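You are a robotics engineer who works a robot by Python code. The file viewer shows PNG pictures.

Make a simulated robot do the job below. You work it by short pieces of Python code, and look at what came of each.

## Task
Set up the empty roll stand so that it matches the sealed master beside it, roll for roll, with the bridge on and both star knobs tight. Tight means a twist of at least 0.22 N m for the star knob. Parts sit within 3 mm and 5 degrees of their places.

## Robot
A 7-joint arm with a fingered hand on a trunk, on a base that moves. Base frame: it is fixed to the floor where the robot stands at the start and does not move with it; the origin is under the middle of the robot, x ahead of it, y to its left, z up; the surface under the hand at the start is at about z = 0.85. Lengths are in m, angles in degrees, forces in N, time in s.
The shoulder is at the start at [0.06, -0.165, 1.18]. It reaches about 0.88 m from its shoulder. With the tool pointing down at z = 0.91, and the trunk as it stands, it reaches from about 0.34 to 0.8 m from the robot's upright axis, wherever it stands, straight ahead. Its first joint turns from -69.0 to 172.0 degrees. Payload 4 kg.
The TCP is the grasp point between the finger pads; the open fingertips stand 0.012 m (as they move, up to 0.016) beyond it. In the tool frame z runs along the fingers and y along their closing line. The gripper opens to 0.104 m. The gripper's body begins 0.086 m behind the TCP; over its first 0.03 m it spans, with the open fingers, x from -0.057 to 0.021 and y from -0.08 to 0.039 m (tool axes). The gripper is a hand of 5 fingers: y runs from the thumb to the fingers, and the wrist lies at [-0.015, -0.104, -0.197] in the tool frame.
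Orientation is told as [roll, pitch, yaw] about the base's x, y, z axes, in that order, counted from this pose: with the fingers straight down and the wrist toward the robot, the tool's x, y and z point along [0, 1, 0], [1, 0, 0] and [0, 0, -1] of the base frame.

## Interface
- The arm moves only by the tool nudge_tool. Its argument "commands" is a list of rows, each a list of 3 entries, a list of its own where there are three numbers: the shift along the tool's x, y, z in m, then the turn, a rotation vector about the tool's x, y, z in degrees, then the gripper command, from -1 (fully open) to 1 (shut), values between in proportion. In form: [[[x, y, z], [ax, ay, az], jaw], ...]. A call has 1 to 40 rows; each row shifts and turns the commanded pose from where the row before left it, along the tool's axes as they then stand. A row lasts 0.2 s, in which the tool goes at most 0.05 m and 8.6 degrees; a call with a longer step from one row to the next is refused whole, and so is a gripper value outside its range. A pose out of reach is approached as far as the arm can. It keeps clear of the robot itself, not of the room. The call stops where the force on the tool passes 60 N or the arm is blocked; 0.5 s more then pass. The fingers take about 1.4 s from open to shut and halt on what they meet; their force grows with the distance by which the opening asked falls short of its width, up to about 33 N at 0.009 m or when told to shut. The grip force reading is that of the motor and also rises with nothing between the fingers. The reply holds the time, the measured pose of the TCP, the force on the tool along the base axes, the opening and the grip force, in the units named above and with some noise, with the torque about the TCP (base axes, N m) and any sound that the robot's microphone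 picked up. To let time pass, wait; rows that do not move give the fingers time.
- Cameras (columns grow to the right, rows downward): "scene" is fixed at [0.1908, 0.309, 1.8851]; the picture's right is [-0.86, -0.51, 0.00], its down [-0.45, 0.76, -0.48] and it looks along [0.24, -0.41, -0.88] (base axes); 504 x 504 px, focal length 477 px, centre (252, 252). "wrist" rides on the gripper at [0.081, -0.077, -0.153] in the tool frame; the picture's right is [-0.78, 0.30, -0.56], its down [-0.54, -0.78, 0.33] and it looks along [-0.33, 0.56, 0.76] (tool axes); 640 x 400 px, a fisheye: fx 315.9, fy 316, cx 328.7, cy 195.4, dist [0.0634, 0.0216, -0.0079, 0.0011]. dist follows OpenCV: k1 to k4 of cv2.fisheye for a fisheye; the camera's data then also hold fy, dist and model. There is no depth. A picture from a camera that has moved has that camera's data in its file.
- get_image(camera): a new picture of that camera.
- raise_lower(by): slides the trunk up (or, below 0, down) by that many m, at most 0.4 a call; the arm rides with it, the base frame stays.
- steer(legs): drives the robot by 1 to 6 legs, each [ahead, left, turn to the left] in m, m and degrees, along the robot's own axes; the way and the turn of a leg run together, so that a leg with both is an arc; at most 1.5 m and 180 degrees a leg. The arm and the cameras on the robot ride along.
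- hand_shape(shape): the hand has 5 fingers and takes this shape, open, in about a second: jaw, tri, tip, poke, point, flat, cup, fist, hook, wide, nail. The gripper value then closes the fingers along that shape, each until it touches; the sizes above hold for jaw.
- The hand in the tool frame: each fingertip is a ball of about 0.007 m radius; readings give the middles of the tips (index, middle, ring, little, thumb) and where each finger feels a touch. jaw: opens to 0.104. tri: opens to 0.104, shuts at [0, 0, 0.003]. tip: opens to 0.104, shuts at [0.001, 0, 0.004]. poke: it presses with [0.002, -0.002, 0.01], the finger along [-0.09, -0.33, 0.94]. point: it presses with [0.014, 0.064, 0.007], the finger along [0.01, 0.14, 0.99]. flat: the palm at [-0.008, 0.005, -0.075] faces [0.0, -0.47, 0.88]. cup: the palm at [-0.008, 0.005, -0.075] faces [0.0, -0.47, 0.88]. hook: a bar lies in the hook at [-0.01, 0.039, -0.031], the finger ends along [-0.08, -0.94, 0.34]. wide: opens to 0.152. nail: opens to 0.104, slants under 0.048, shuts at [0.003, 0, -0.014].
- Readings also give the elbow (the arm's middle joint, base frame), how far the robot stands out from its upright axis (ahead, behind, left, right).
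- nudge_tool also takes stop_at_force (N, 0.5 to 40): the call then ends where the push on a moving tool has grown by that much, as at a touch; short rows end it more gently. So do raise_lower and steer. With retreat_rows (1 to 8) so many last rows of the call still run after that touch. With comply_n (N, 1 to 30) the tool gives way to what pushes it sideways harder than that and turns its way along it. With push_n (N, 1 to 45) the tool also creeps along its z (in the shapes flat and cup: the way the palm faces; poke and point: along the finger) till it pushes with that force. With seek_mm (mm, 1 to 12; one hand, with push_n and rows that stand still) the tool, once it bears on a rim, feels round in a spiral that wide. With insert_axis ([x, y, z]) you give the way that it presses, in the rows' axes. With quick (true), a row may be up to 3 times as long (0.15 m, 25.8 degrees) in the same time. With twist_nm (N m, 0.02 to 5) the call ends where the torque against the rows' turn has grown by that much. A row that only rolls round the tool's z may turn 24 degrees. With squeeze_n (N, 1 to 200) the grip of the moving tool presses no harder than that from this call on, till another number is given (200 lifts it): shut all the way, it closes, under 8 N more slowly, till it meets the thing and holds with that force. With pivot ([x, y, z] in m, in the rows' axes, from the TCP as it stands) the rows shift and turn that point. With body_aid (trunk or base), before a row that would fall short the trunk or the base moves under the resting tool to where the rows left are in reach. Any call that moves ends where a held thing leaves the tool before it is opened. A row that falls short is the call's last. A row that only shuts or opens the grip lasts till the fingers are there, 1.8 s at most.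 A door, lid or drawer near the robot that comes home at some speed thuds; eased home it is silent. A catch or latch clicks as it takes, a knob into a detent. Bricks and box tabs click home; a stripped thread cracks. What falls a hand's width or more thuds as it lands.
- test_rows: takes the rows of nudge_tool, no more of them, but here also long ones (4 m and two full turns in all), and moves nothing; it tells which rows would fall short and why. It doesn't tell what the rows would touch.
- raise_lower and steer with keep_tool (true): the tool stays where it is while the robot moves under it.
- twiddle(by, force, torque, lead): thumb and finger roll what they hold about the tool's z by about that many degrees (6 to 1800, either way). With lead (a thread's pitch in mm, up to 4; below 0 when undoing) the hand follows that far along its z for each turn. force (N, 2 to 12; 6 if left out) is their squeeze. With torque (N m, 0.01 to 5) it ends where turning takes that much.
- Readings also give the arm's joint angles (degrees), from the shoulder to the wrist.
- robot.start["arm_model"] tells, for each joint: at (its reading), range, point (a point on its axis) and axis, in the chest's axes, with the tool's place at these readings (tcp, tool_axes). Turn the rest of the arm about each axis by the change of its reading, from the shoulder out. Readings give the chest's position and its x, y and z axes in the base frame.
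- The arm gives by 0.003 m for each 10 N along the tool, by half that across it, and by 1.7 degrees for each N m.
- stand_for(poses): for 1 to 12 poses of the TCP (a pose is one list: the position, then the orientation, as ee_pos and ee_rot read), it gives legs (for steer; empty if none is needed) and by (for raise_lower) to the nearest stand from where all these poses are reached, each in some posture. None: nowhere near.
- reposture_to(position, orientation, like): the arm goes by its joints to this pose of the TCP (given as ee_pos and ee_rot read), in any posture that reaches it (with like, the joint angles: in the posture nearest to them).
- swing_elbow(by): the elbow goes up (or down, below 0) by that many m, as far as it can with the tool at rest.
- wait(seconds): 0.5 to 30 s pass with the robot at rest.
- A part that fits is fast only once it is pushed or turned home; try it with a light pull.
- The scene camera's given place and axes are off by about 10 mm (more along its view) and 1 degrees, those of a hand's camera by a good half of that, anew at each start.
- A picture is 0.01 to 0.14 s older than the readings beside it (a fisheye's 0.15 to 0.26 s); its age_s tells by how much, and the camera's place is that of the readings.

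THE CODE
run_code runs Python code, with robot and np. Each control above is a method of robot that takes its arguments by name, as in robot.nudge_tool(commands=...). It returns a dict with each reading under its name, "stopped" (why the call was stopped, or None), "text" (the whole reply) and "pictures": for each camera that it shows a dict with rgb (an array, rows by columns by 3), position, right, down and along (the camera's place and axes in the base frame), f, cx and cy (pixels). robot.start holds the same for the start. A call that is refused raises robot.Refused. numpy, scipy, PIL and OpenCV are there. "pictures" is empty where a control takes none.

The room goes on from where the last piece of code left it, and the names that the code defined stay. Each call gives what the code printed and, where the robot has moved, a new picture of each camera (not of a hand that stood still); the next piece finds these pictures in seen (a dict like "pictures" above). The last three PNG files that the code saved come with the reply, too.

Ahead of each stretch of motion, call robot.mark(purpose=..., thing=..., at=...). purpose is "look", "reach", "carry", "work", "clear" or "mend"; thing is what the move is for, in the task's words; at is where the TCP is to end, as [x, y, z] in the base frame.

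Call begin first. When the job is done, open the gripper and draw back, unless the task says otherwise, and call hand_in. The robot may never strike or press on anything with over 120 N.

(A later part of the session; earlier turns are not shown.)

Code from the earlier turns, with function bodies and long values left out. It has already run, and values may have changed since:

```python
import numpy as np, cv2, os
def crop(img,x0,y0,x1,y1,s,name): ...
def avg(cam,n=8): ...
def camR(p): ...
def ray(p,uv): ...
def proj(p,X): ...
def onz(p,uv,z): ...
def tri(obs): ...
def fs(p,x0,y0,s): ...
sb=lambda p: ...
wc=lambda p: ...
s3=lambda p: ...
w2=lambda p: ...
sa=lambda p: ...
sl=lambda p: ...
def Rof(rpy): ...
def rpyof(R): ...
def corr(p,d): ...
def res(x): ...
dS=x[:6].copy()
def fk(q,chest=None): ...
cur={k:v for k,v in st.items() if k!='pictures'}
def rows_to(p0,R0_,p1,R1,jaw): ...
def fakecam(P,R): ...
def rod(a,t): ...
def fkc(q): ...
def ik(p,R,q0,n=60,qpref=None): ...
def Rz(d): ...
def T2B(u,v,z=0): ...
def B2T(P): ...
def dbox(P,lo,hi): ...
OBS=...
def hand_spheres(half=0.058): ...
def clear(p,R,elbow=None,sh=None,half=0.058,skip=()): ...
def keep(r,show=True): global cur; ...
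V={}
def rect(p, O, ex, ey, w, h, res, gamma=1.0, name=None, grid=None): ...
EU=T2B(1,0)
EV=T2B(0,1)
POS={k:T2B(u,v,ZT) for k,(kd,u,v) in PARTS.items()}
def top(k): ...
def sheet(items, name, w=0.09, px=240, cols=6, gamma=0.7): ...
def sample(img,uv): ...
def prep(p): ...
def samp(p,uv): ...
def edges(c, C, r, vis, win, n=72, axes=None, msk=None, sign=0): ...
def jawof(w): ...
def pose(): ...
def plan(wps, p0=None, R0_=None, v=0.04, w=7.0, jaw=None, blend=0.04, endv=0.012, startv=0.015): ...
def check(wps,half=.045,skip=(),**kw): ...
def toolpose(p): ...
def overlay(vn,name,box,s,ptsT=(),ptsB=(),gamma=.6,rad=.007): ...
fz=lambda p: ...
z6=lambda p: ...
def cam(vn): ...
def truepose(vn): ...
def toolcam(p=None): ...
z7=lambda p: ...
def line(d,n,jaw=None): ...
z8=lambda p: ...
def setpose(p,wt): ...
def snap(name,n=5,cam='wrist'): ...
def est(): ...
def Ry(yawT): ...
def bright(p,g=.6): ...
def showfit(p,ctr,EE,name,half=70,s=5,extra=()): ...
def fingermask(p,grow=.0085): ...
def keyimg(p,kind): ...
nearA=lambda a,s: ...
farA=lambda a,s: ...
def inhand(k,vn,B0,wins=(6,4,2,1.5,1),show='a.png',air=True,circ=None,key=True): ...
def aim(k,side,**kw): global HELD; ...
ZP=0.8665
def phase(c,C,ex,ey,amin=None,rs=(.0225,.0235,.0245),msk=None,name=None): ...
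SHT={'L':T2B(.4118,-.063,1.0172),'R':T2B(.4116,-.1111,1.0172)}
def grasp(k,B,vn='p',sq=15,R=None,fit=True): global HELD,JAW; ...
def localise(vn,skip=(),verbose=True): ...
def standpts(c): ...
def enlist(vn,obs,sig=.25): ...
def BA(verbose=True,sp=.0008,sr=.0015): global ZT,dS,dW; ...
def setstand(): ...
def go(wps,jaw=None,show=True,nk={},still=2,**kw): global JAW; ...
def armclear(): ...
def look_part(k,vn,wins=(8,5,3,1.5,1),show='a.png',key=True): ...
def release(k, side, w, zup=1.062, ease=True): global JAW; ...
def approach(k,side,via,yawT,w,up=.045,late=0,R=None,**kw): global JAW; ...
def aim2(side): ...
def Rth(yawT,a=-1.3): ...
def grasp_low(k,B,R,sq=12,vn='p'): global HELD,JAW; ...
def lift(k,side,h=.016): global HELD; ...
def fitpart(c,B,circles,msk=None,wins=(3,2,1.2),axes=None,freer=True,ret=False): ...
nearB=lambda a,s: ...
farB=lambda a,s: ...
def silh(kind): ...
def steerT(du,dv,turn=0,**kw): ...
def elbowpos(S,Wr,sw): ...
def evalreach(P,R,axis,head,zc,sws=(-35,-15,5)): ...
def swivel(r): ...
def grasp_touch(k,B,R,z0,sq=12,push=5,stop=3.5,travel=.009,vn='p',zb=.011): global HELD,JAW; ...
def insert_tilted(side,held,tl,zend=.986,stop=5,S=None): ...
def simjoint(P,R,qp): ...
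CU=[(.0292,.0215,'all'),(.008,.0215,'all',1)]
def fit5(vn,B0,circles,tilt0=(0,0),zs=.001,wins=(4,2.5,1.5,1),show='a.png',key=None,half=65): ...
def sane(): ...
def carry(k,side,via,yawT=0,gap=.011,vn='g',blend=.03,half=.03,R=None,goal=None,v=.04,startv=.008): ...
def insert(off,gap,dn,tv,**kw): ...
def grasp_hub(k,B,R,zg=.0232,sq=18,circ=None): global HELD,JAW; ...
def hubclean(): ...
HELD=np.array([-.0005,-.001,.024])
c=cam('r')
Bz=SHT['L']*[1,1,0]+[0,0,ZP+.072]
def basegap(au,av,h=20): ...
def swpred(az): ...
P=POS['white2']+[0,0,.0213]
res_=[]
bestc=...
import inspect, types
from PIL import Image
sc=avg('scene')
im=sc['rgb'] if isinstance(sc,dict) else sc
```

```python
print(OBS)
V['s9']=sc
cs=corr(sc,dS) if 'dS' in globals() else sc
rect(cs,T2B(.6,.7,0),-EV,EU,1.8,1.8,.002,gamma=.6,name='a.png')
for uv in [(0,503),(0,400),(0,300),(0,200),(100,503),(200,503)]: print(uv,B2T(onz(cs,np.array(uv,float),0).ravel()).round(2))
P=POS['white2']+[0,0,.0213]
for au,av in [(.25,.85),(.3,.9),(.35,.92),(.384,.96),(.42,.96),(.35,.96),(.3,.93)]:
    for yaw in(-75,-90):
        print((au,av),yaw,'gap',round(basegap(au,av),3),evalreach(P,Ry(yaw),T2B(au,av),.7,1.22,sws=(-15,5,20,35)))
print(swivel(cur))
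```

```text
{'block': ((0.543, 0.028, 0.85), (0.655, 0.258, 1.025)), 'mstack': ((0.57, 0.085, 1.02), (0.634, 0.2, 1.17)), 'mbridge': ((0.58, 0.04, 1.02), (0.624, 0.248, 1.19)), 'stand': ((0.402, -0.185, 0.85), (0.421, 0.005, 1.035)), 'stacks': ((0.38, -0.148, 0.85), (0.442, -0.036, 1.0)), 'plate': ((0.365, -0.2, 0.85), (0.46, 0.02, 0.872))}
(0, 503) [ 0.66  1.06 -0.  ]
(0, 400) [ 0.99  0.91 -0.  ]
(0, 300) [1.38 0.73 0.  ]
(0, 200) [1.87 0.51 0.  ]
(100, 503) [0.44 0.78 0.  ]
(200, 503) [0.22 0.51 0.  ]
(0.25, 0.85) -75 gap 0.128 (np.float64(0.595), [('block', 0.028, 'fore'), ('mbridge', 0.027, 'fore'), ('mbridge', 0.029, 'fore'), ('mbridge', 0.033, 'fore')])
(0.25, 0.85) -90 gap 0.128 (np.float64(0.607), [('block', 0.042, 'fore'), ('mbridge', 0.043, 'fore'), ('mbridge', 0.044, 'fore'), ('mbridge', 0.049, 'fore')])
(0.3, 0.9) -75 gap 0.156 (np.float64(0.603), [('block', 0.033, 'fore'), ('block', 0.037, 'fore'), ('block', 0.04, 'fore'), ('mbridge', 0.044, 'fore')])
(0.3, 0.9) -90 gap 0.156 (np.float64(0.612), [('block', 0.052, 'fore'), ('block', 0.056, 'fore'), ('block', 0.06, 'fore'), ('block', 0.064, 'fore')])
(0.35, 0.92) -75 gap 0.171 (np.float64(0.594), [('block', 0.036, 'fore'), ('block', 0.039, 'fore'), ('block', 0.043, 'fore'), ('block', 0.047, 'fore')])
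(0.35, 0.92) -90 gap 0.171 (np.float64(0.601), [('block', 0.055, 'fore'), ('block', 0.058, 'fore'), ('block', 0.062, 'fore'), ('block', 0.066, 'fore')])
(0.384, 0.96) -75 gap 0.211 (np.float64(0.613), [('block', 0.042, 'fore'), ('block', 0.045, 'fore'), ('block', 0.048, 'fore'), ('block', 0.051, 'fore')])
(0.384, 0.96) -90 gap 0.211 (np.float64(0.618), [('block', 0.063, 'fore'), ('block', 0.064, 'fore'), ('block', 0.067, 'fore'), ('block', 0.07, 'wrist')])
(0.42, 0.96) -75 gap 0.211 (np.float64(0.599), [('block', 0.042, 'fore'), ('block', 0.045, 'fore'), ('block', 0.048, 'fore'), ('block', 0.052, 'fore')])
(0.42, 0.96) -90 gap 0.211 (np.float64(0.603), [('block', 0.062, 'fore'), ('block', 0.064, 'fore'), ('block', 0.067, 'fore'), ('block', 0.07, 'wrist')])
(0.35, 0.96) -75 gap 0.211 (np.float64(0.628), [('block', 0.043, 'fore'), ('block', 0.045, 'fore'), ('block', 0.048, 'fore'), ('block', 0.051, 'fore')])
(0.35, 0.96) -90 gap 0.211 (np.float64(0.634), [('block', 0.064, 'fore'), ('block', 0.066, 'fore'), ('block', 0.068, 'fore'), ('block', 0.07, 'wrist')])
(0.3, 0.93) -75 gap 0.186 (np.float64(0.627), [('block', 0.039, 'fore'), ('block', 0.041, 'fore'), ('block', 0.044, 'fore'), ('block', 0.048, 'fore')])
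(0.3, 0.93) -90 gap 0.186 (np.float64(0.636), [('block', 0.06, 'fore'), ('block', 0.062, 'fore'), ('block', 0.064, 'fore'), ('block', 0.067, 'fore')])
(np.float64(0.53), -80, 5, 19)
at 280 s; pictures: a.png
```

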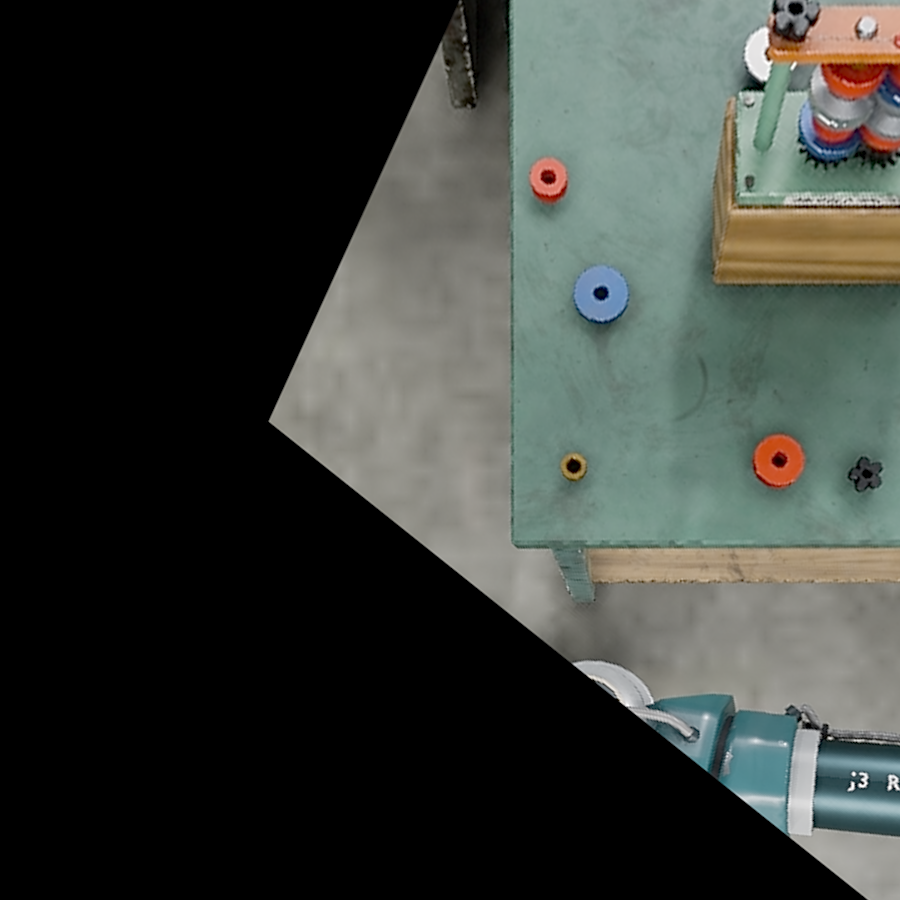

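```python
P=POS['white2']+[0,0,.0213]
robot.mark(purpose='reach',thing='steel cone roll, wide side up, for the right shaft',at=[float(a) for a in P])
r=keep(robot.hand_shape(shape='tri'));JAW=-1.
Hh=Rz(-cur['robot x, y, heading'][2]);d1=Hh@T2B(0,.44);d2=Hh@T2B(.43,0)
r=keep(robot.steer(legs=[[float(d1[0]),float(d1[1]),0],[float(d2[0]),float(d2[1]),0]]))
print('TCP',B2T(cur['ee_pos']),'axis',B2T(cur['robot x, y, heading'][:2]+[0]));print(r['text'][:600]);print(armclear())
```

```text
t 281.2 stop None pos [0.3662, -0.2019, 1.0765] rot [-0.1, -0.1, -20.2] F [0.9, 0.2, 0.0] M [-0.04, 0.01, -0.03] w 0.0974 g 0.1 
   q [61.1, 123.4, -76.0, 82.4, 122.6, -47.3, -26.8] elbowT [0.014 0.053 1.319] base [0.1124, 0.5027, 0.7] chest [0.1134, 0.4985, 1.2313]
t 286.6 stop None pos [0.9369, 0.0705, 1.0778] rot [-0.1, 0.0, -19.5] F [-0.5, 0.0, 0.3] M [0.0, 0.03, 0.02] w 0.0978 g 0.0 
   q [61.0, 123.6, -75.9, 82.6, 122.5, -47.3, -26.7] elbowT [0.458 0.498 1.319] base [0.677, 0.7711, 1.2] chest [0.6771, 0.7661, 1.2299]
TCP [0.8563 0.3867 1.0778] axis [0.3724 0.9561 0.    ]
clock: 286.6
ee_pos: [0.9369, 0.0705, 1.0778]
ee_rot: [-0.1, 0.0, -19.5]
wrist_force: [-0.5, 0.0, 0.3]
wrist_torque: [0.0, 0.03, 0.02]
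gripper_width: 0.0978
grasp_force: 0.0
shape: tri
fingertips: [[0.0092, 0.0575, 0.0034], [-0.0089, 0.0587, 0.0036], [-0.0252, -0.0076, -0.0546], [-0.037, -0.0082, -0.0619], [-0.0003, -0.0592, 0.0023]]
joint angles: [61.0, 123.6, -75.9, 82.6, 122.5, -47.3, -26.7]
elbow: [0.6011, 0.3113, 1.3188]
trunk travel left (down, up): [-0.726, 0.184]
robot x, y, heading: [0.677, 0.7711, 1.2]
stands out: [0.315, 0.24, 0.24, 0.774]
chest position: [0.6771, 0.7661, 1.2299]
ch
('mbridge', (0.134, 'fore'))
at 287 s; pictures: scene, wrist
```

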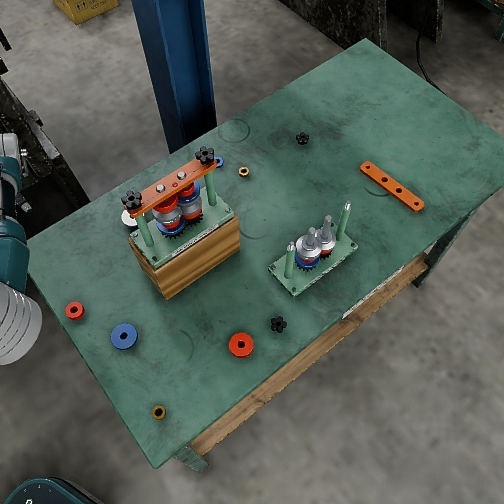

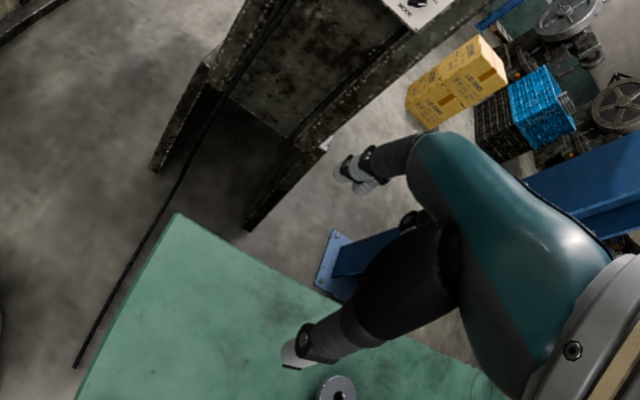

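```python
via=[(T2B(.80,.235,.975),Ry(-85))]
wps=via+[(POS['white2']+[0,0,.0213+.045],Ry(-90))]
rows,poses=plan(wps,blend=.05)
ax=cur['robot x, y, heading']
for P_,R_ in poses[::2]+[(POS['white2']+[0,0,.0213],Ry(-90))]:
    print(B2T(P_).round(3),round(rpyof(R_)[2]+20),evalreach(P_,R_,ax[:2],ax[2],1.23,sws=(-10,15,40)))
print(robot.test_rows(commands=rows+line([0,0,.045],2))['text'][:500])
```

```text
[0.855 0.382 1.075] -2 (np.float64(0.528), [('mbridge', 0.12, 'fore'), ('mbridge', 0.13, 'fore'), ('mbridge', 0.141, 'fore')])
[0.847 0.362 1.061] -13 (np.float64(0.523), [('mbridge', 0.114, 'fore'), ('mbridge', 0.122, 'fore'), ('mbridge', 0.132, 'fore')])
[0.838 0.339 1.045] -27 (np.float64(0.52), [('mbridge', 0.11, 'fore'), ('mbridge', 0.114, 'fore'), ('mbridge', 0.124, 'fore')])
[0.83  0.315 1.029] -40 (np.float64(0.522), [('mbridge', 0.106, 'fore'), ('mbridge', 0.109, 'fore'), ('mbridge', 0.118, 'fore')])
[0.821 0.292 1.013] -53 (np.float64(0.53), [('mbridge', 0.103, 'fore'), ('mbridge', 0.105, 'fore'), ('mbridge', 0.113, 'fore')])
[0.812 0.268 0.998] -66 (np.float64(0.543), [('mbridge', 0.1, 'fore'), ('mbridge', 0.101, 'fore'), ('mbridge', 0.109, 'fore')])
[0.804 0.245 0.982] -79 (np.float64(0.562), [('mbridge', 0.097, 'fore'), ('mbridge', 0.097, 'fore'), ('block', 0.102, 'hand')])
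[0.792 0.212 0.943] -88 (np.float64(0.593), [('block', 0.079, 'hand'), ('block', 0.079, 'hand'), ('block', 0.079, 'hand')])
[0.785 0.193 0.916] -90 (np.float64(0.613), [('block', 0.071, 'hand'), ('block', 0.071, 'hand'), ('block', 0.071, 'hand')])
[0.785 0.193 0.871] -90 (np.float64(0.623), [('block', 0.063, 'fore'), ('block', 0.066, 'fore'), ('block', 0.07, 'wrist')])
every row is in reach
fingertips at the last pose, as now bent (base frame): [[0.794, -0.146, 0.868], [0.777, -0.14, 0.867], [0.784, -0.073, 0.926], [0.773, -0.068, 0.933], [0.826, -0.033, 0.869]]
at 289 s; pictures: scene, wrist
```

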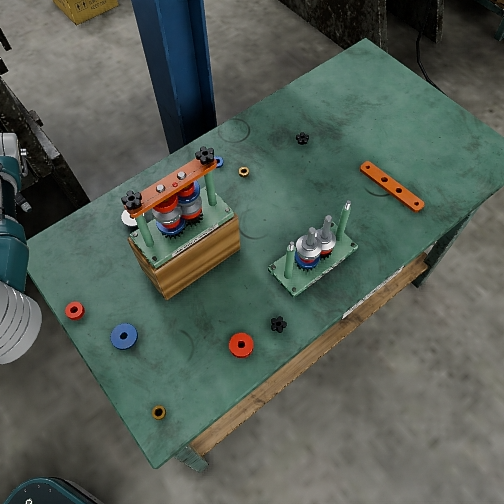

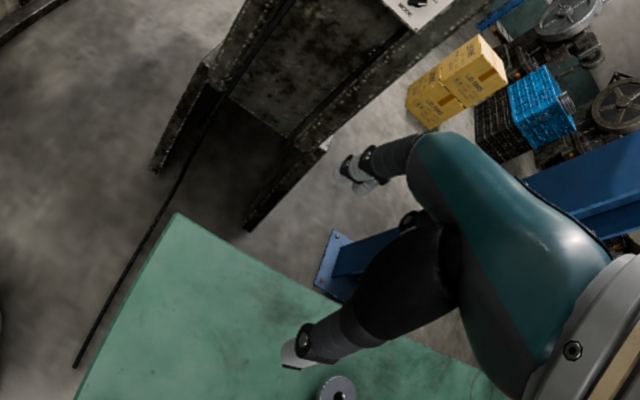

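```python
try:
    B,good=approach('white2','R',via,-90,.078,blend=.05)
except Exception as e: print('err',e)
B,good=look_part('white2','p',key=False);print(good,B2T(B))
```

```text
17 rows ('block', (0.071, 'hand')) every row is in reach
t 295.2 stop None pos [0.8052, -0.0894, 0.9168] rot [0.1, 0.1, -110.0] F [0.0, 0.0, 0.7] M [0.01, 0.01, -0.04] w 0.0766 g 0.1 
   q [5.4, 104.2, -77.0, 54.4, 109.9, -30.9, 75.7] elbowT [0.609 0.513 1.294] base [0.6775, 0.771, 1.2] chest [0.6799, 0.7655, 1.2307]
arm ('block', (0.073, 'hand'))
white2 moved by [-0.8  1.   0. ] radii [29.6 29.6] 65 0.19
white2 moved by [-0.4  1.3  0. ] radii [29.4  7.8] 141 0.21
True [0.785  0.1942 0.8496]
at 295 s; pictures: scene, wrist, c.png, a.png
```

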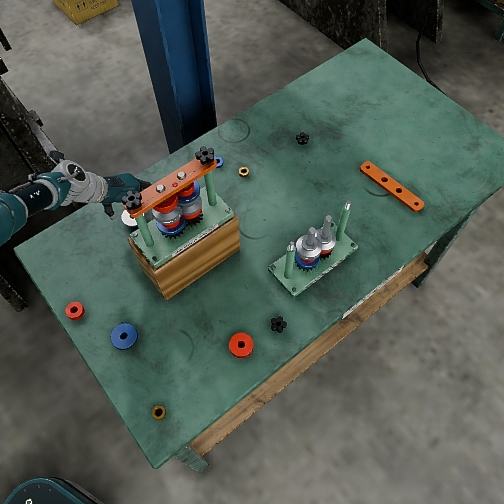

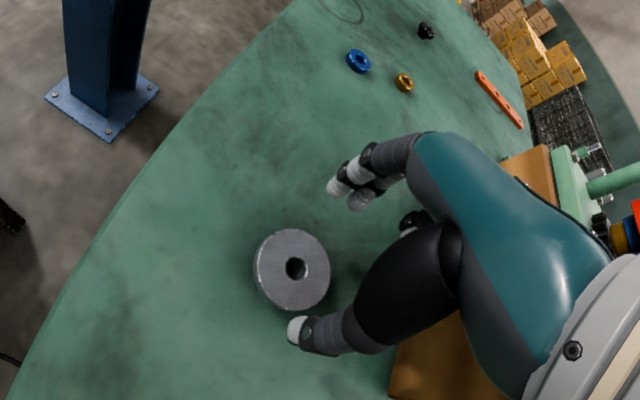

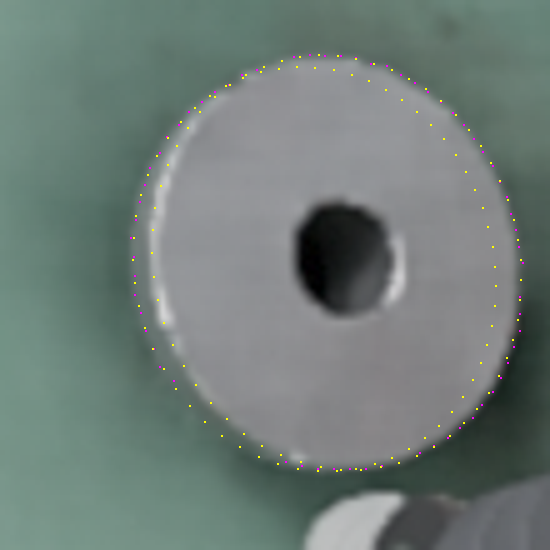

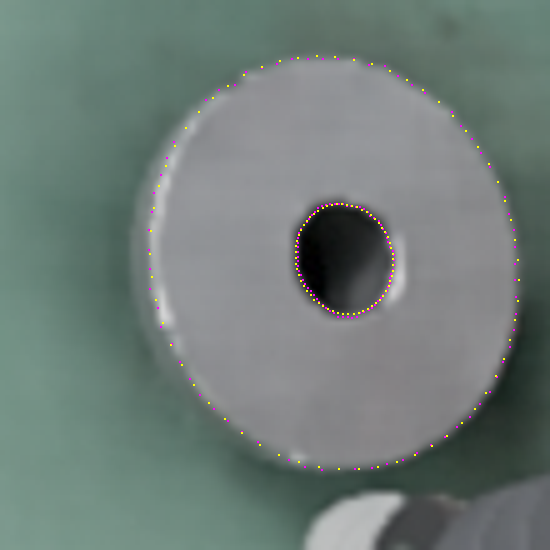

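```python
ok=grasp('white2',B,sq=20);print(ok,HELD)
if ok:
    ok=lift('white2','R');print(ok)
    HELD=inhand('white2','g',HELD,circ=CU,key=False)
```

```text
t 299.0 stop None pos [0.8043, -0.087, 0.8692] rot [0.2, 0.2, -110.0] F [-1.2, -1.2, 0.0] M [0.0, -0.02, 0.05] w 0.0464 g 19.9 
   q [4.4, 98.4, -77.0, 50.9, 106.8, -28.7, 79.0] elbowT [0.613 0.51  1.259] base [0.6775, 0.771, 1.2] chest [0.6797, 0.7653, 1.2307]
[[0.0087, 0.0297, 0.0045], [-0.0086, 0.0282, 0.0034], [-0.0253, -0.0063, -0.0646], [-0.0366, -0.0063, -0.0697], [0.0003, -0.035, 0.003]] [[0.0075, 0.0257, 0.0042], [-0.0075, 0.025, 0.0034], None, None, [0.001, -0.0305, 0.0026]]
True [ 0.     -0.002   0.0202]
t 300.0 stop None pos [0.8034, -0.086, 0.8863] rot [-0.3, -0.1, -110.1] F [-1.4, -0.2, -2.3] M [-0.01, 0.03, 0.01] w 0.0464 g 19.5 
   q [4.4, 101.0, -77.0, 53.2, 107.0, -29.4, 79.0] elbowT [0.612 0.513 1.278] base [0.6775, 0.771, 1.2] chest [0.6799, 0.7651, 1.2307]
[[0.0087, 0.0297, 0.0045], [-0.0086, 0.0282, 0.0034], [-0.0249, -0.0035, -0.0662], [-0.0366, -0.0063, -0.0697], [0.0003, -0.035, 0.003]] [[0.0084, 0.0264, 0.0044], [-0.009, 0.0257, 0.0027], None, None, [0.0012, -0.0297, 0.0033]]
True
white2 in hand [ 2.2 -2.2 20.2] radii [29.5  8.1] [33, 72] 0.19
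at 300 s; pictures: scene, wrist, a.png
```

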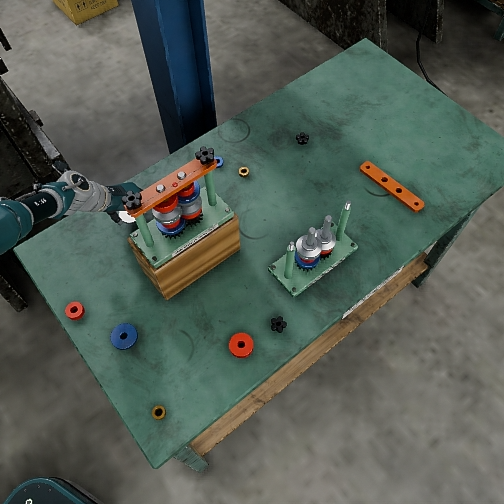

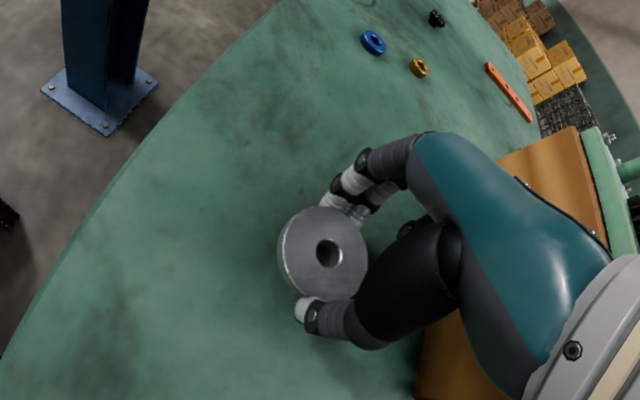

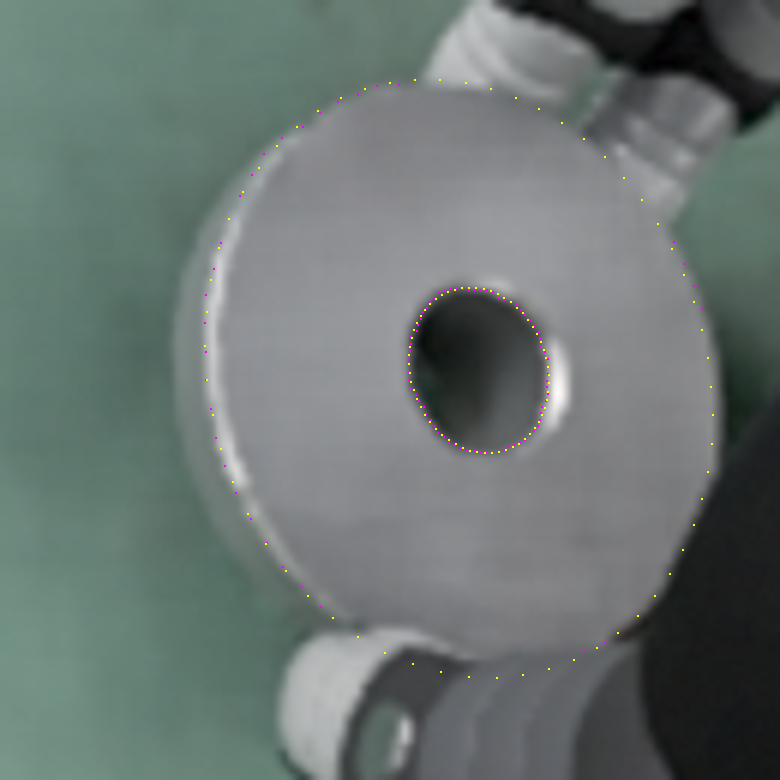

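```python
robot.mark(purpose='carry',thing='steel cone roll, wide side up, onto the right shaft',at=[float(a) for a in SHT['R']-[0,0,.032]])
wps=[(T2B(.787,.205,.93),Ry(-90)),(T2B(.80,.25,.99),Ry(-80)),(T2B(.85,.385,1.085),Ry(0))]
if check(wps,half=.035,blend=.05,startv=.008):
    r=go(wps,blend=.05,startv=.008,still=0);print(r.get('touch'),armclear())
    if r['stopped'] is None and r['touch'][4] is not None:
        a=B2T(cur['robot x, y, heading'][:2]+[0]);Hh=Rz(-cur['robot x, y, heading'][2]);d1=Hh@T2B(-.07-a[0],0);d2=Hh@T2B(0,.51-a[1])
        r=keep(robot.steer(legs=[[float(d1[0]),float(d1[1]),0],[float(d2[0]),float(d2[1]),0]]))
        print('TCP',B2T(cur['ee_pos']),'axis',B2T(cur['robot x, y, heading'][:2]+[0]),r.get('touch'),armclear())
```

```text
18 rows; clear ('block', (0.071, 'hand')) ; every row is in reach
t 304.4 stop None pos [0.9295, 0.0712, 1.0855] rot [0.0, -0.3, -20.0] F [0.3, 0.1, -2.3] M [-0.03, 0.04, -0.01] w 0.045 g 19.7 
   q [62.8, 125.1, -76.0, 83.8, 121.4, -48.3, -25.7] elbowT [0.448 0.503 1.316] base [0.6775, 0.771, 1.2] chest [0.6773, 0.7646, 1.2311]
[[0.0078, 0.0268, 0.0047], [-0.0079, 0.0251, 0.0039], None, None, [0.002, -0.0292, 0.0029]] ('mbridge', (0.133, 'fore'))
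t 310.9 stop None pos [0.3544, -0.1976, 1.0835] rot [0.1, -0.3, -20.4] F [-0.2, 0.5, -2.6] M [-0.02, 0.03, 0.01] w 0.045 g 20.4 
   q [62.9, 125.0, -76.1, 83.5, 121.4, -48.4, -25.8] elbowT [-0.001  0.052  1.317] base [0.104, 0.5039, 0.7] chest [0.109, 0.4993, 1.2314]
TCP [ 0.4006 -0.0645  1.0835] axis [-0.0746  0.5091  0.    ] [[0.0082, 0.0274, 0.0039], [-0.008, 0.0252, 0.0036], None, None, [0.0007, -0.0294, 0.0024]] ('stand', (0.041, 'hand'))
at 311 s; pictures: scene, wrist
```

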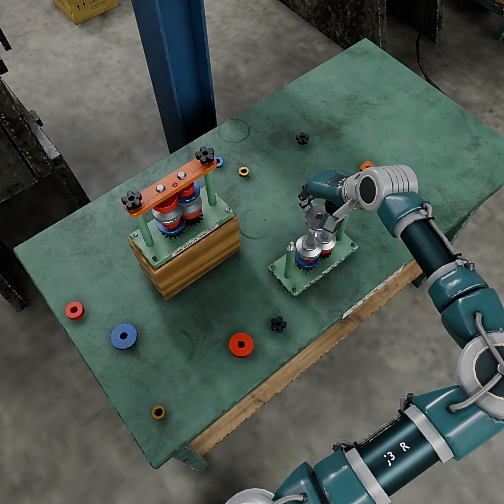

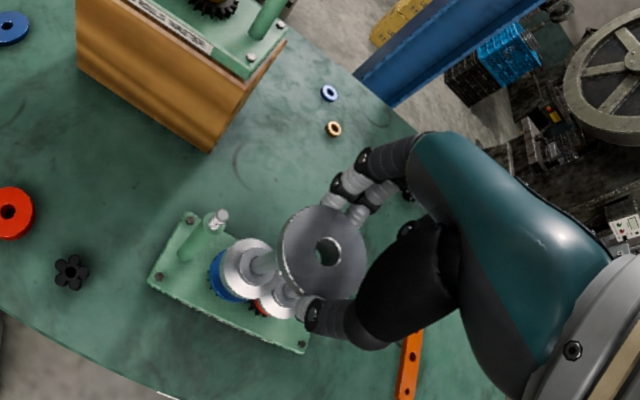

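```python
snap('g');HELD=inhand('white2','g',HELD,circ=CU,key=False,show=None)
ok=carry('white2','R',[],0,blend=.02,half=.032)
if ok:
    A=aim('white2','R',circ=CU,key=False)
    print(fit5('h',HELD,CU,show='b.png'))
```

```text
white2 in hand [ 2.8 -1.9 20.2] radii [29.1  8.1] [27, 61] 0.13
5 rows ('stand', (0.016, 'hand')) every row is in reach
t 313.0 stop None pos [0.3507, -0.2468, 1.0504] rot [-0.3, 0.1, -19.9] F [-0.3, 0.4, -2.3] M [0.01, 0.02, 0.01] w 0.0448 g 20.0 
   q [67.7, 117.5, -81.6, 69.4, 124.1, -50.8, -36.1] elbowT [0.033 0.042 1.283] base [0.1039, 0.5037, 0.7] chest [0.1091, 0.499, 1.2315]
[[0.0085, 0.0308, 0.0039], [-0.0091, 0.0294, 0.0036], [-0.0249, -0.0035, -0.0662], [-0.0366, -0.0063, -0.0697], [0.0013, -0.0334, 0.0029]] [[0.0074, 0.0277, 0.0038], [-0.0079, 0.0246, 0.0036], None, None, [0.0019, -0.0295, 0.0025]]
localise {'m_e_postLtop': [0.2, 0.0], 'm_e_scrFL': [-0.1, -0.0], 'e_scrFR': [0.0, -0.0], 'shL': [-0.1, 0.0]} shift [-1.6 -0.2 -1.6]
white2 in hand [ 3.2 -1.9 20.2] radii [29.   8.1] [26, 62] 0.19
gap 9.8 offset [-1.2  0.9  0. ] tilt [ -0.22   0.14 -19.88]
fit5 bottom [ 3.  -1.8 20.2] tilt xy [-0.  -0.2] radii [29.1  8.1] [49, 100] cost 54.5
(array([ 0.003 , -0.0018,  0.0202]), array([-0.0005, -0.0027]))
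at 313 s; pictures: scene, wrist, a.png, b.png
```

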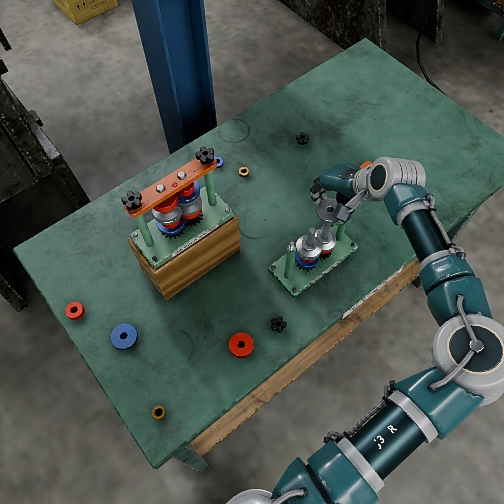

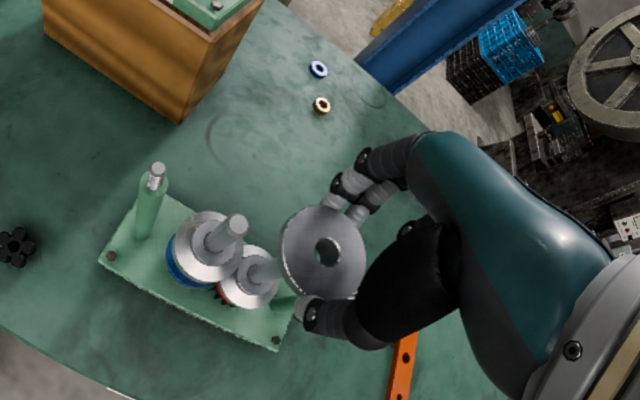

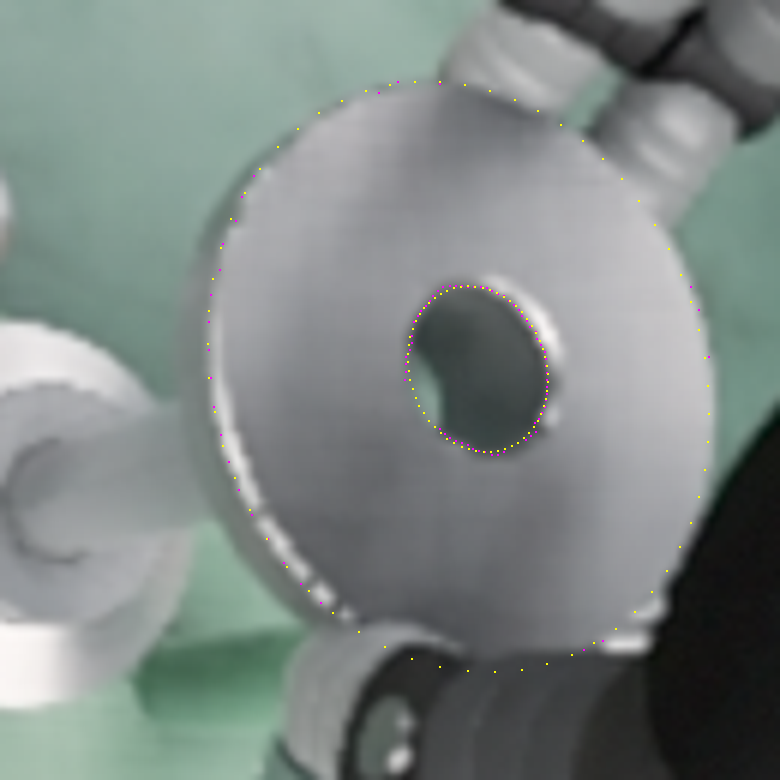

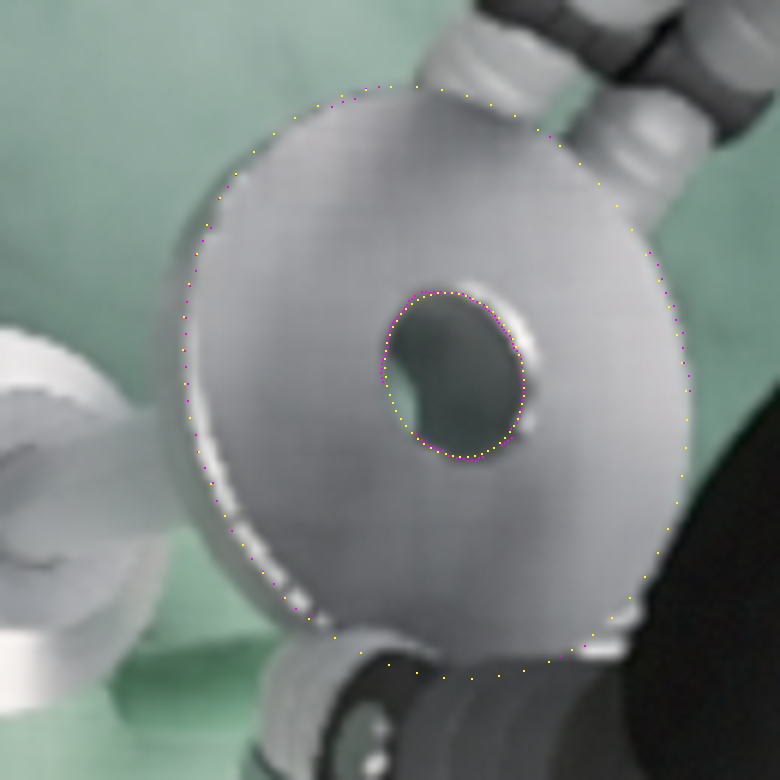

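```python
ok=insert(*A,zend=.986);print(ok)
```

```text
t 316.4 stop None pos [0.351, -0.2491, 0.9882] rot [-0.3, 0.1, -19.9] F [-1.4, 0.0, -1.8] M [-0.02, -0.02, 0.02] w 0.0443 g 19.5 
   q [72.9, 114.9, -93.4, 68.2, 127.4, -44.0, -40.6] elbowT [0.043 0.042 1.266] base [0.1039, 0.5037, 0.6] chest [0.1087, 0.499, 1.2315]
[[0.0084, 0.0297, 0.0036], [-0.0091, 0.0294, 0.0036], [-0.0249, -0.0035, -0.0662], [-0.0366, -0.0063, -0.0697], [-0.0001, -0.0347, 0.003]] [[0.0076, 0.026, 0.0032], [-0.0078, 0.0247, 0.0039], None, None, [0.0007, -0.0292, 0.0029]]
True
at 316 s; pictures: scene, wrist
```

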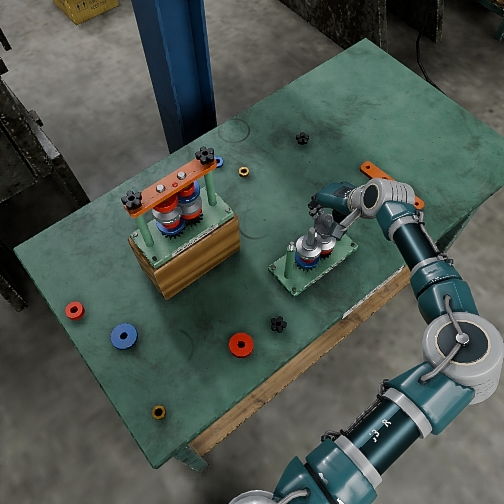

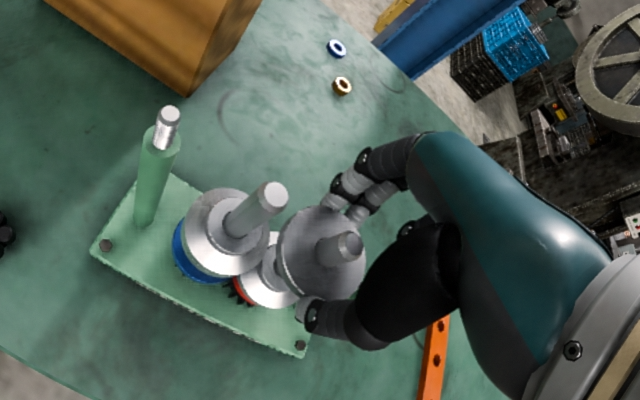

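```python
up=release('white2','R',.07);snap('rel',3)
ax=cur['robot x, y, heading']
print(evalreach(POS['blueL1']+[0,0,.012],Ry(0),ax[:2],ax[2],1.23,sws=(-50,-30,-10,10)))
via=[up,(T2B(.415,.06,1.07),Ry(0)),(T2B(.47,.31,.98),Ry(0))]
B,good=approach('blueL1','R',via,0,.078,late=3,blend=.03);print(good)
bright(V['rel']).save('b.png') if hasattr(bright(V['rel']),'save') else None
```

```text
released 0.0712 [-0.4, -0.6, -0.4] None []
(np.float64(0.429), [('block', 0.062, 'hand'), ('block', 0.062, 'hand'), ('block', 0.062, 'hand'), ('block', 0.062, 'hand')])
19 rows ('block', (0.01, 'hand')) every row is in reach
t 322.8 stop None pos [0.6305, 0.1743, 0.9083] rot [0.0, -0.2, -19.9] F [0.7, 0.2, -0.5] M [0.01, 0.0, -0.02] w 0.0783 g 0.1 
   q [33.6, 70.5, -45.8, 112.3, 37.9, -67.6, 63.9] elbowT [0.232 0.114 1.136] base [0.1039, 0.5037, 0.7] chest [0.1097, 0.5025, 1.2303]
arm ('block', (0.062, 'hand'))
blueL1 moved by [-0.6 -2.9  0. ] radii [30.4 30.4] 68 0.13
True
at 323 s; pictures: scene, wrist, c.png
```

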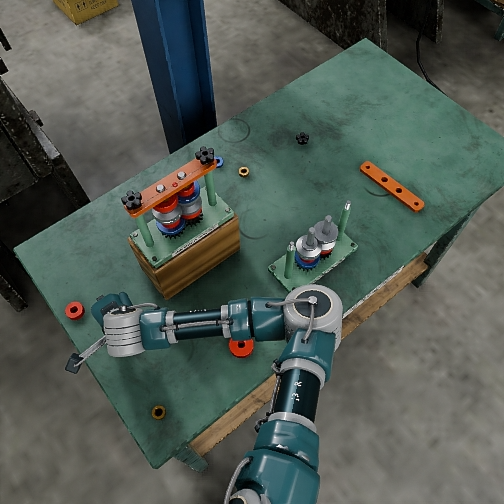

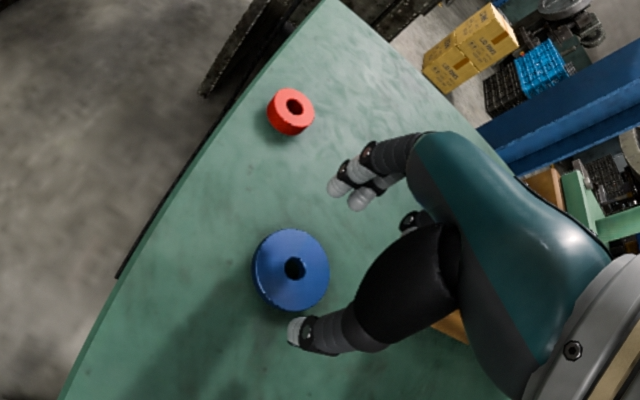

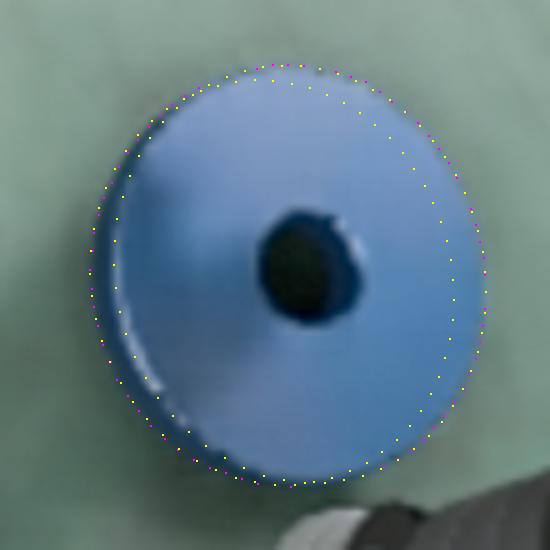

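```python
Bn,_=look_part('redS1','p',show=None);print(B2T(Bn))
ok=grasp_touch('blueL1',B,Ry(0),.0165,sq=15,push=5,stop=4);print(ok,HELD)
if ok:
    ok=lift('blueL1','R');print(ok)
    HELD=inhand('blueL1','g',HELD)
```

```text
redS1 moved by [-0.1 -2.4  0. ] radii [20.4 20.4] 65 0.15
[0.6559 0.4336 0.8496]
t 326.4 stop stopped in row 9: the force on the tool changed by as much as was asked; the commanded pose now lies on the row's line, as far along as the tool got pos [0.6308, 0.1691, 0.8616] rot [-0.1, -0.5, -20.1] F [0.6, -0.3, 1.5] M [-0.08, -0.11, -0.03] w 0.0787 g 0.0 
   q [31.1, 69.1, -49.7, 108.3, 32.9, -61.7, 66.7] elbowT [0.23  0.113 1.119] base [0.1039, 0.5037, 0.7] chest [0.1101, 0.5008, 1.2297]
[[0.0092, 0.0456, 0.0042], [-0.0088, 0.0459, 0.0035], [-0.0251, -0.0073, -0.0554], [-0.0355, -0.008, -0.0621], [-0.0002, -0.0468, 0.0035]] [None, [-0.0122, 0.0468, 0.0123], None, None, None]
t 328.7 stop None pos [0.63, 0.1705, 0.8619] rot [0.4, -0.1, -20.1] F [-0.1, 1.0, 4.1] M [0.01, -0.01, -0.02] w 0.0509 g 14.5 
   q [31.2, 69.1, -49.5, 108.1, 33.6, -61.5, 66.3] elbowT [0.23  0.113 1.119] base [0.1038, 0.5037, 0.7] chest [0.1097, 0.5016, 1.2296]
[[0.0084, 0.0322, 0.0039], [-0.0087, 0.0311, 0.0043], [-0.0247, -0.0076, -0.0625], [-0.0359, -0.0071, -0.0678], [-0.0005, -0.0361, 0.003]] [[0.0078, 0.0292, 0.0054], [-0.009, 0.0266, 0.0053], None, None, [0.0001, -0.0324, 0.0035]]
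True [ 0.     -0.0012  0.011 ]
t 329.7 stop None pos [0.6302, 0.1692, 0.8767] rot [0.4, 0.0, -20.1] F [0.4, 0.0, -2.2] M [0.01, -0.02, 0.0] w 0.0503 g 14.9 
   q [32.1, 70.0, -48.7, 109.6, 35.2, -63.1, 65.8] elbowT [0.232 0.112 1.125] base [0.1039, 0.5037, 0.7] chest [0.1103, 0.5014, 1.2293]
[[0.0098, 0.0324, 0.0043], [-0.0089, 0.032, 0.0042], [-0.025, -0.005, -0.0654], [-0.0373, -0.006, -0.0698], [0.0007, -0.0358, 0.0033]] [[0.0067, 0.0288, 0.0043], [-0.0092, 0.0271, 0.0036], None, None, [-0.0013, -0.0298, 0.0025]]
True
blueL1 in hand [ 1.5 -2.3 11. ] radii [30.2 30.2  6.9  6.9] [13, 24, 22, 22] 0.26
at 330 s; pictures: scene, wrist, a.png
```

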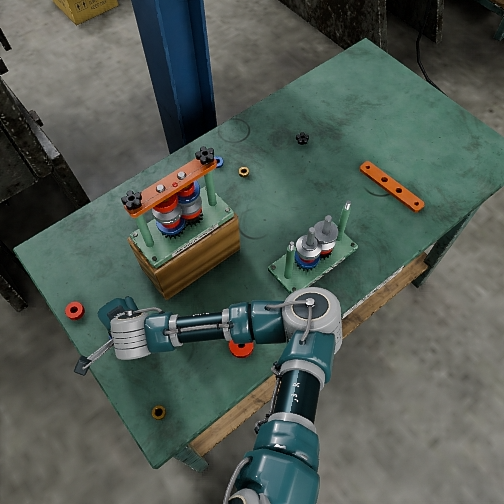

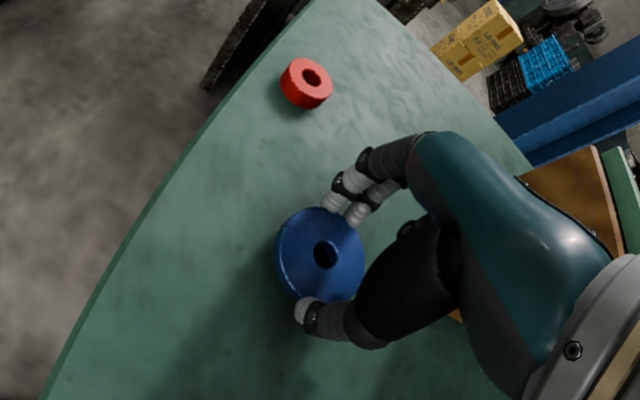

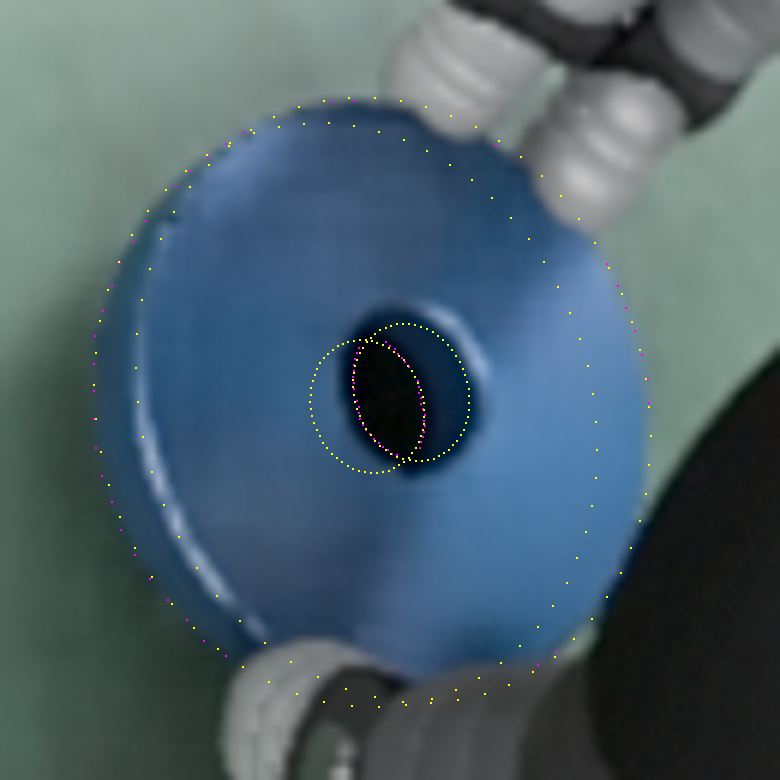

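```python
POS['redS1']=Bn
HELD=inhand('blueL1','g',HELD,air=False,show=None)
via=[(T2B(.50,.365,.92),Ry(0)),(T2B(.425,.26,1.0),Ry(0)),(T2B(.412,.06,1.065),Ry(0))]
ok=carry('blueL1','R',via,0,blend=.04,half=.036)
if ok: A=aim('blueL1','R',air=False)
```

```text
blueL1 in hand [ 1.3 -2.7 11. ] radii [30.3 30.3] [12, 24] 0.18
19 rows ('stand', (0.015, 'hand')) every row is in reach
t 334.5 stop None pos [0.3508, -0.2462, 1.0414] rot [-0.3, 0.2, -20.2] F [0.6, -0.5, -1.9] M [-0.03, 0.01, 0.01] w 0.0501 g 15.3 
   q [64.9, 117.9, -82.1, 70.1, 126.8, -48.5, -36.9] elbowT [0.033 0.046 1.292] base [0.1039, 0.5037, 0.7] chest [0.1075, 0.4985, 1.228]
[[0.0098, 0.0324, 0.0043], [-0.0081, 0.0323, 0.0038], [-0.0245, -0.004, -0.065], [-0.0371, -0.0045, -0.071], [0.0007, -0.0358, 0.0033]] [[0.0064, 0.0276, 0.0042], [-0.0077, 0.0268, 0.0048], None, None, [0.0003, -0.0299, 0.0031]]
localise {'m_e_postLtop': [0.2, -0.0], 'm_e_scrFL': [-0.1, -0.1], 'e_scrFR': [0.0, 0.1], 'shL': [-0.1, 0.0]} shift [-0.4  0.9 -0.9]
blueL1 in hand [ 1.3 -2.  11. ] radii [30. 30.] [13, 25] 0.24
gap 11.3 offset [-1.3  0.7  0. ] tilt [ -0.23   0.24 -20.22]
at 335 s; pictures: scene, wrist, a.png
```

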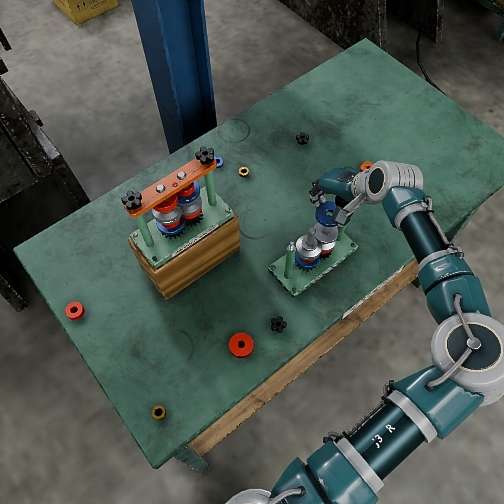

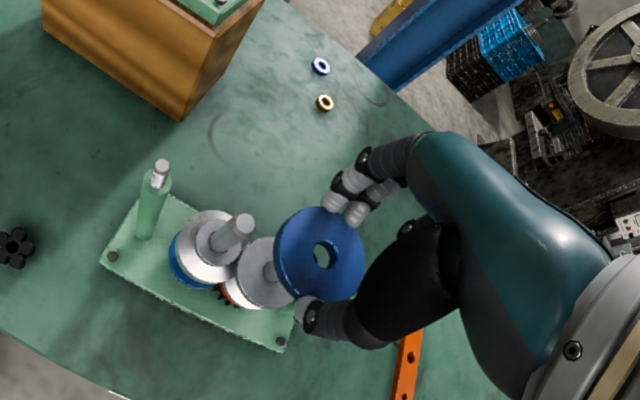

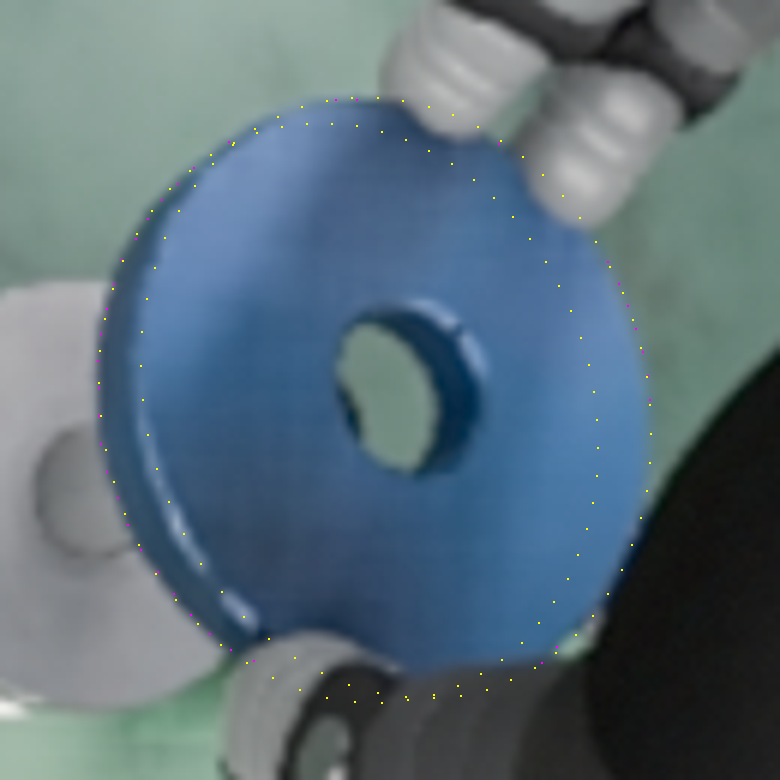

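```python
HELD=inhand('blueL1','h',HELD,show=None);A=aim2('R')
ok=insert(*A,zend=.984);print(ok)
```

```text
blueL1 in hand [ 1.4 -2.1 11. ] radii [30.  30.   8.2  8.2] [14, 25, 17, 22] 0.18
gap 11.3 offset [-1.4  0.7  0. ] tilt [ -0.23   0.24 -20.22]
t 337.8 stop None pos [0.3509, -0.2468, 0.9861] rot [-0.3, 0.2, -20.2] F [0.1, 0.0, -1.7] M [0.01, -0.03, 0.01] w 0.0499 g 15.1 
   q [69.4, 115.2, -93.0, 69.1, 130.5, -41.9, -41.5] elbowT [0.047 0.042 1.277] base [0.1039, 0.5037, 0.7] chest [0.1083, 0.4991, 1.2317]
[[0.0082, 0.0316, 0.0039], [-0.0081, 0.0323, 0.0038], [-0.0245, -0.004, -0.065], [-0.0371, -0.0045, -0.071], [-0.0009, -0.035, 0.0028]] [[0.0066, 0.0276, 0.0043], [-0.0077, 0.0283, 0.0047], None, None, [-0.0002, -0.0299, 0.0027]]
True
at 338 s; pictures: scene, wrist
```

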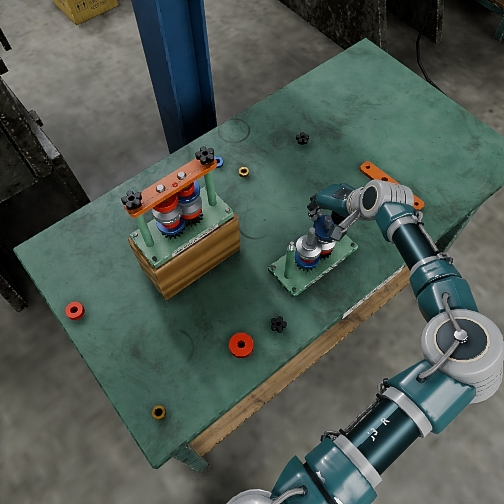

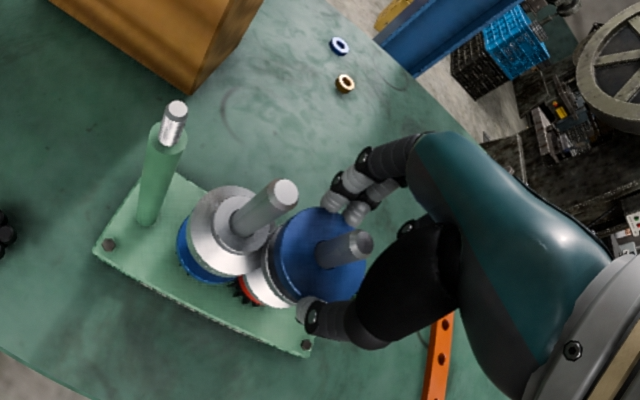

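```python
up=release('blueL1','R',.072);snap('rel',3)
ax=cur['robot x, y, heading']
print(evalreach(POS['redS1']+[0,0,.014],Ry(0),ax[:2],ax[2],1.23,sws=(-50,-30,-10,10)))
via=[up,(T2B(.41,.08,1.07),Ry(0)),(T2B(.44,.33,1.02),Ry(0)),(T2B(.62,.42,.945),Ry(0))]
B,good=approach('redS1','R',via,0,.058,late=3,blend=.05);print(good)
```

```text
released 0.0723 [0.3, 0.1, -0.7] None []
(np.float64(0.545), [('block', 0.086, 'fore'), ('block', 0.076, 'fore'), ('block', 0.074, 'fore'), ('block', 0.08, 'fore')])
22 rows ('stand', (0.023, 'hand')) every row is in reach
t 345.3 stop None pos [0.7647, 0.1837, 0.9101] rot [0.1, -0.1, -19.9] F [0.7, 0.3, 0.0] M [-0.02, -0.01, -0.01] w 0.0584 g 0.0 
   q [42.4, 43.7, -33.2, 83.5, 30.9, -73.9, 40.4] elbowT [0.298 0.235 1.05 ] base [0.1039, 0.5037, 0.7] chest [0.1111, 0.5017, 1.2244]
arm ('block', (0.085, 'fore'))
redS1 moved by [-0.4 -0.9  0. ] radii [20.5 20.5] 72 0.21
True
at 345 s; pictures: scene, wrist, c.png
```

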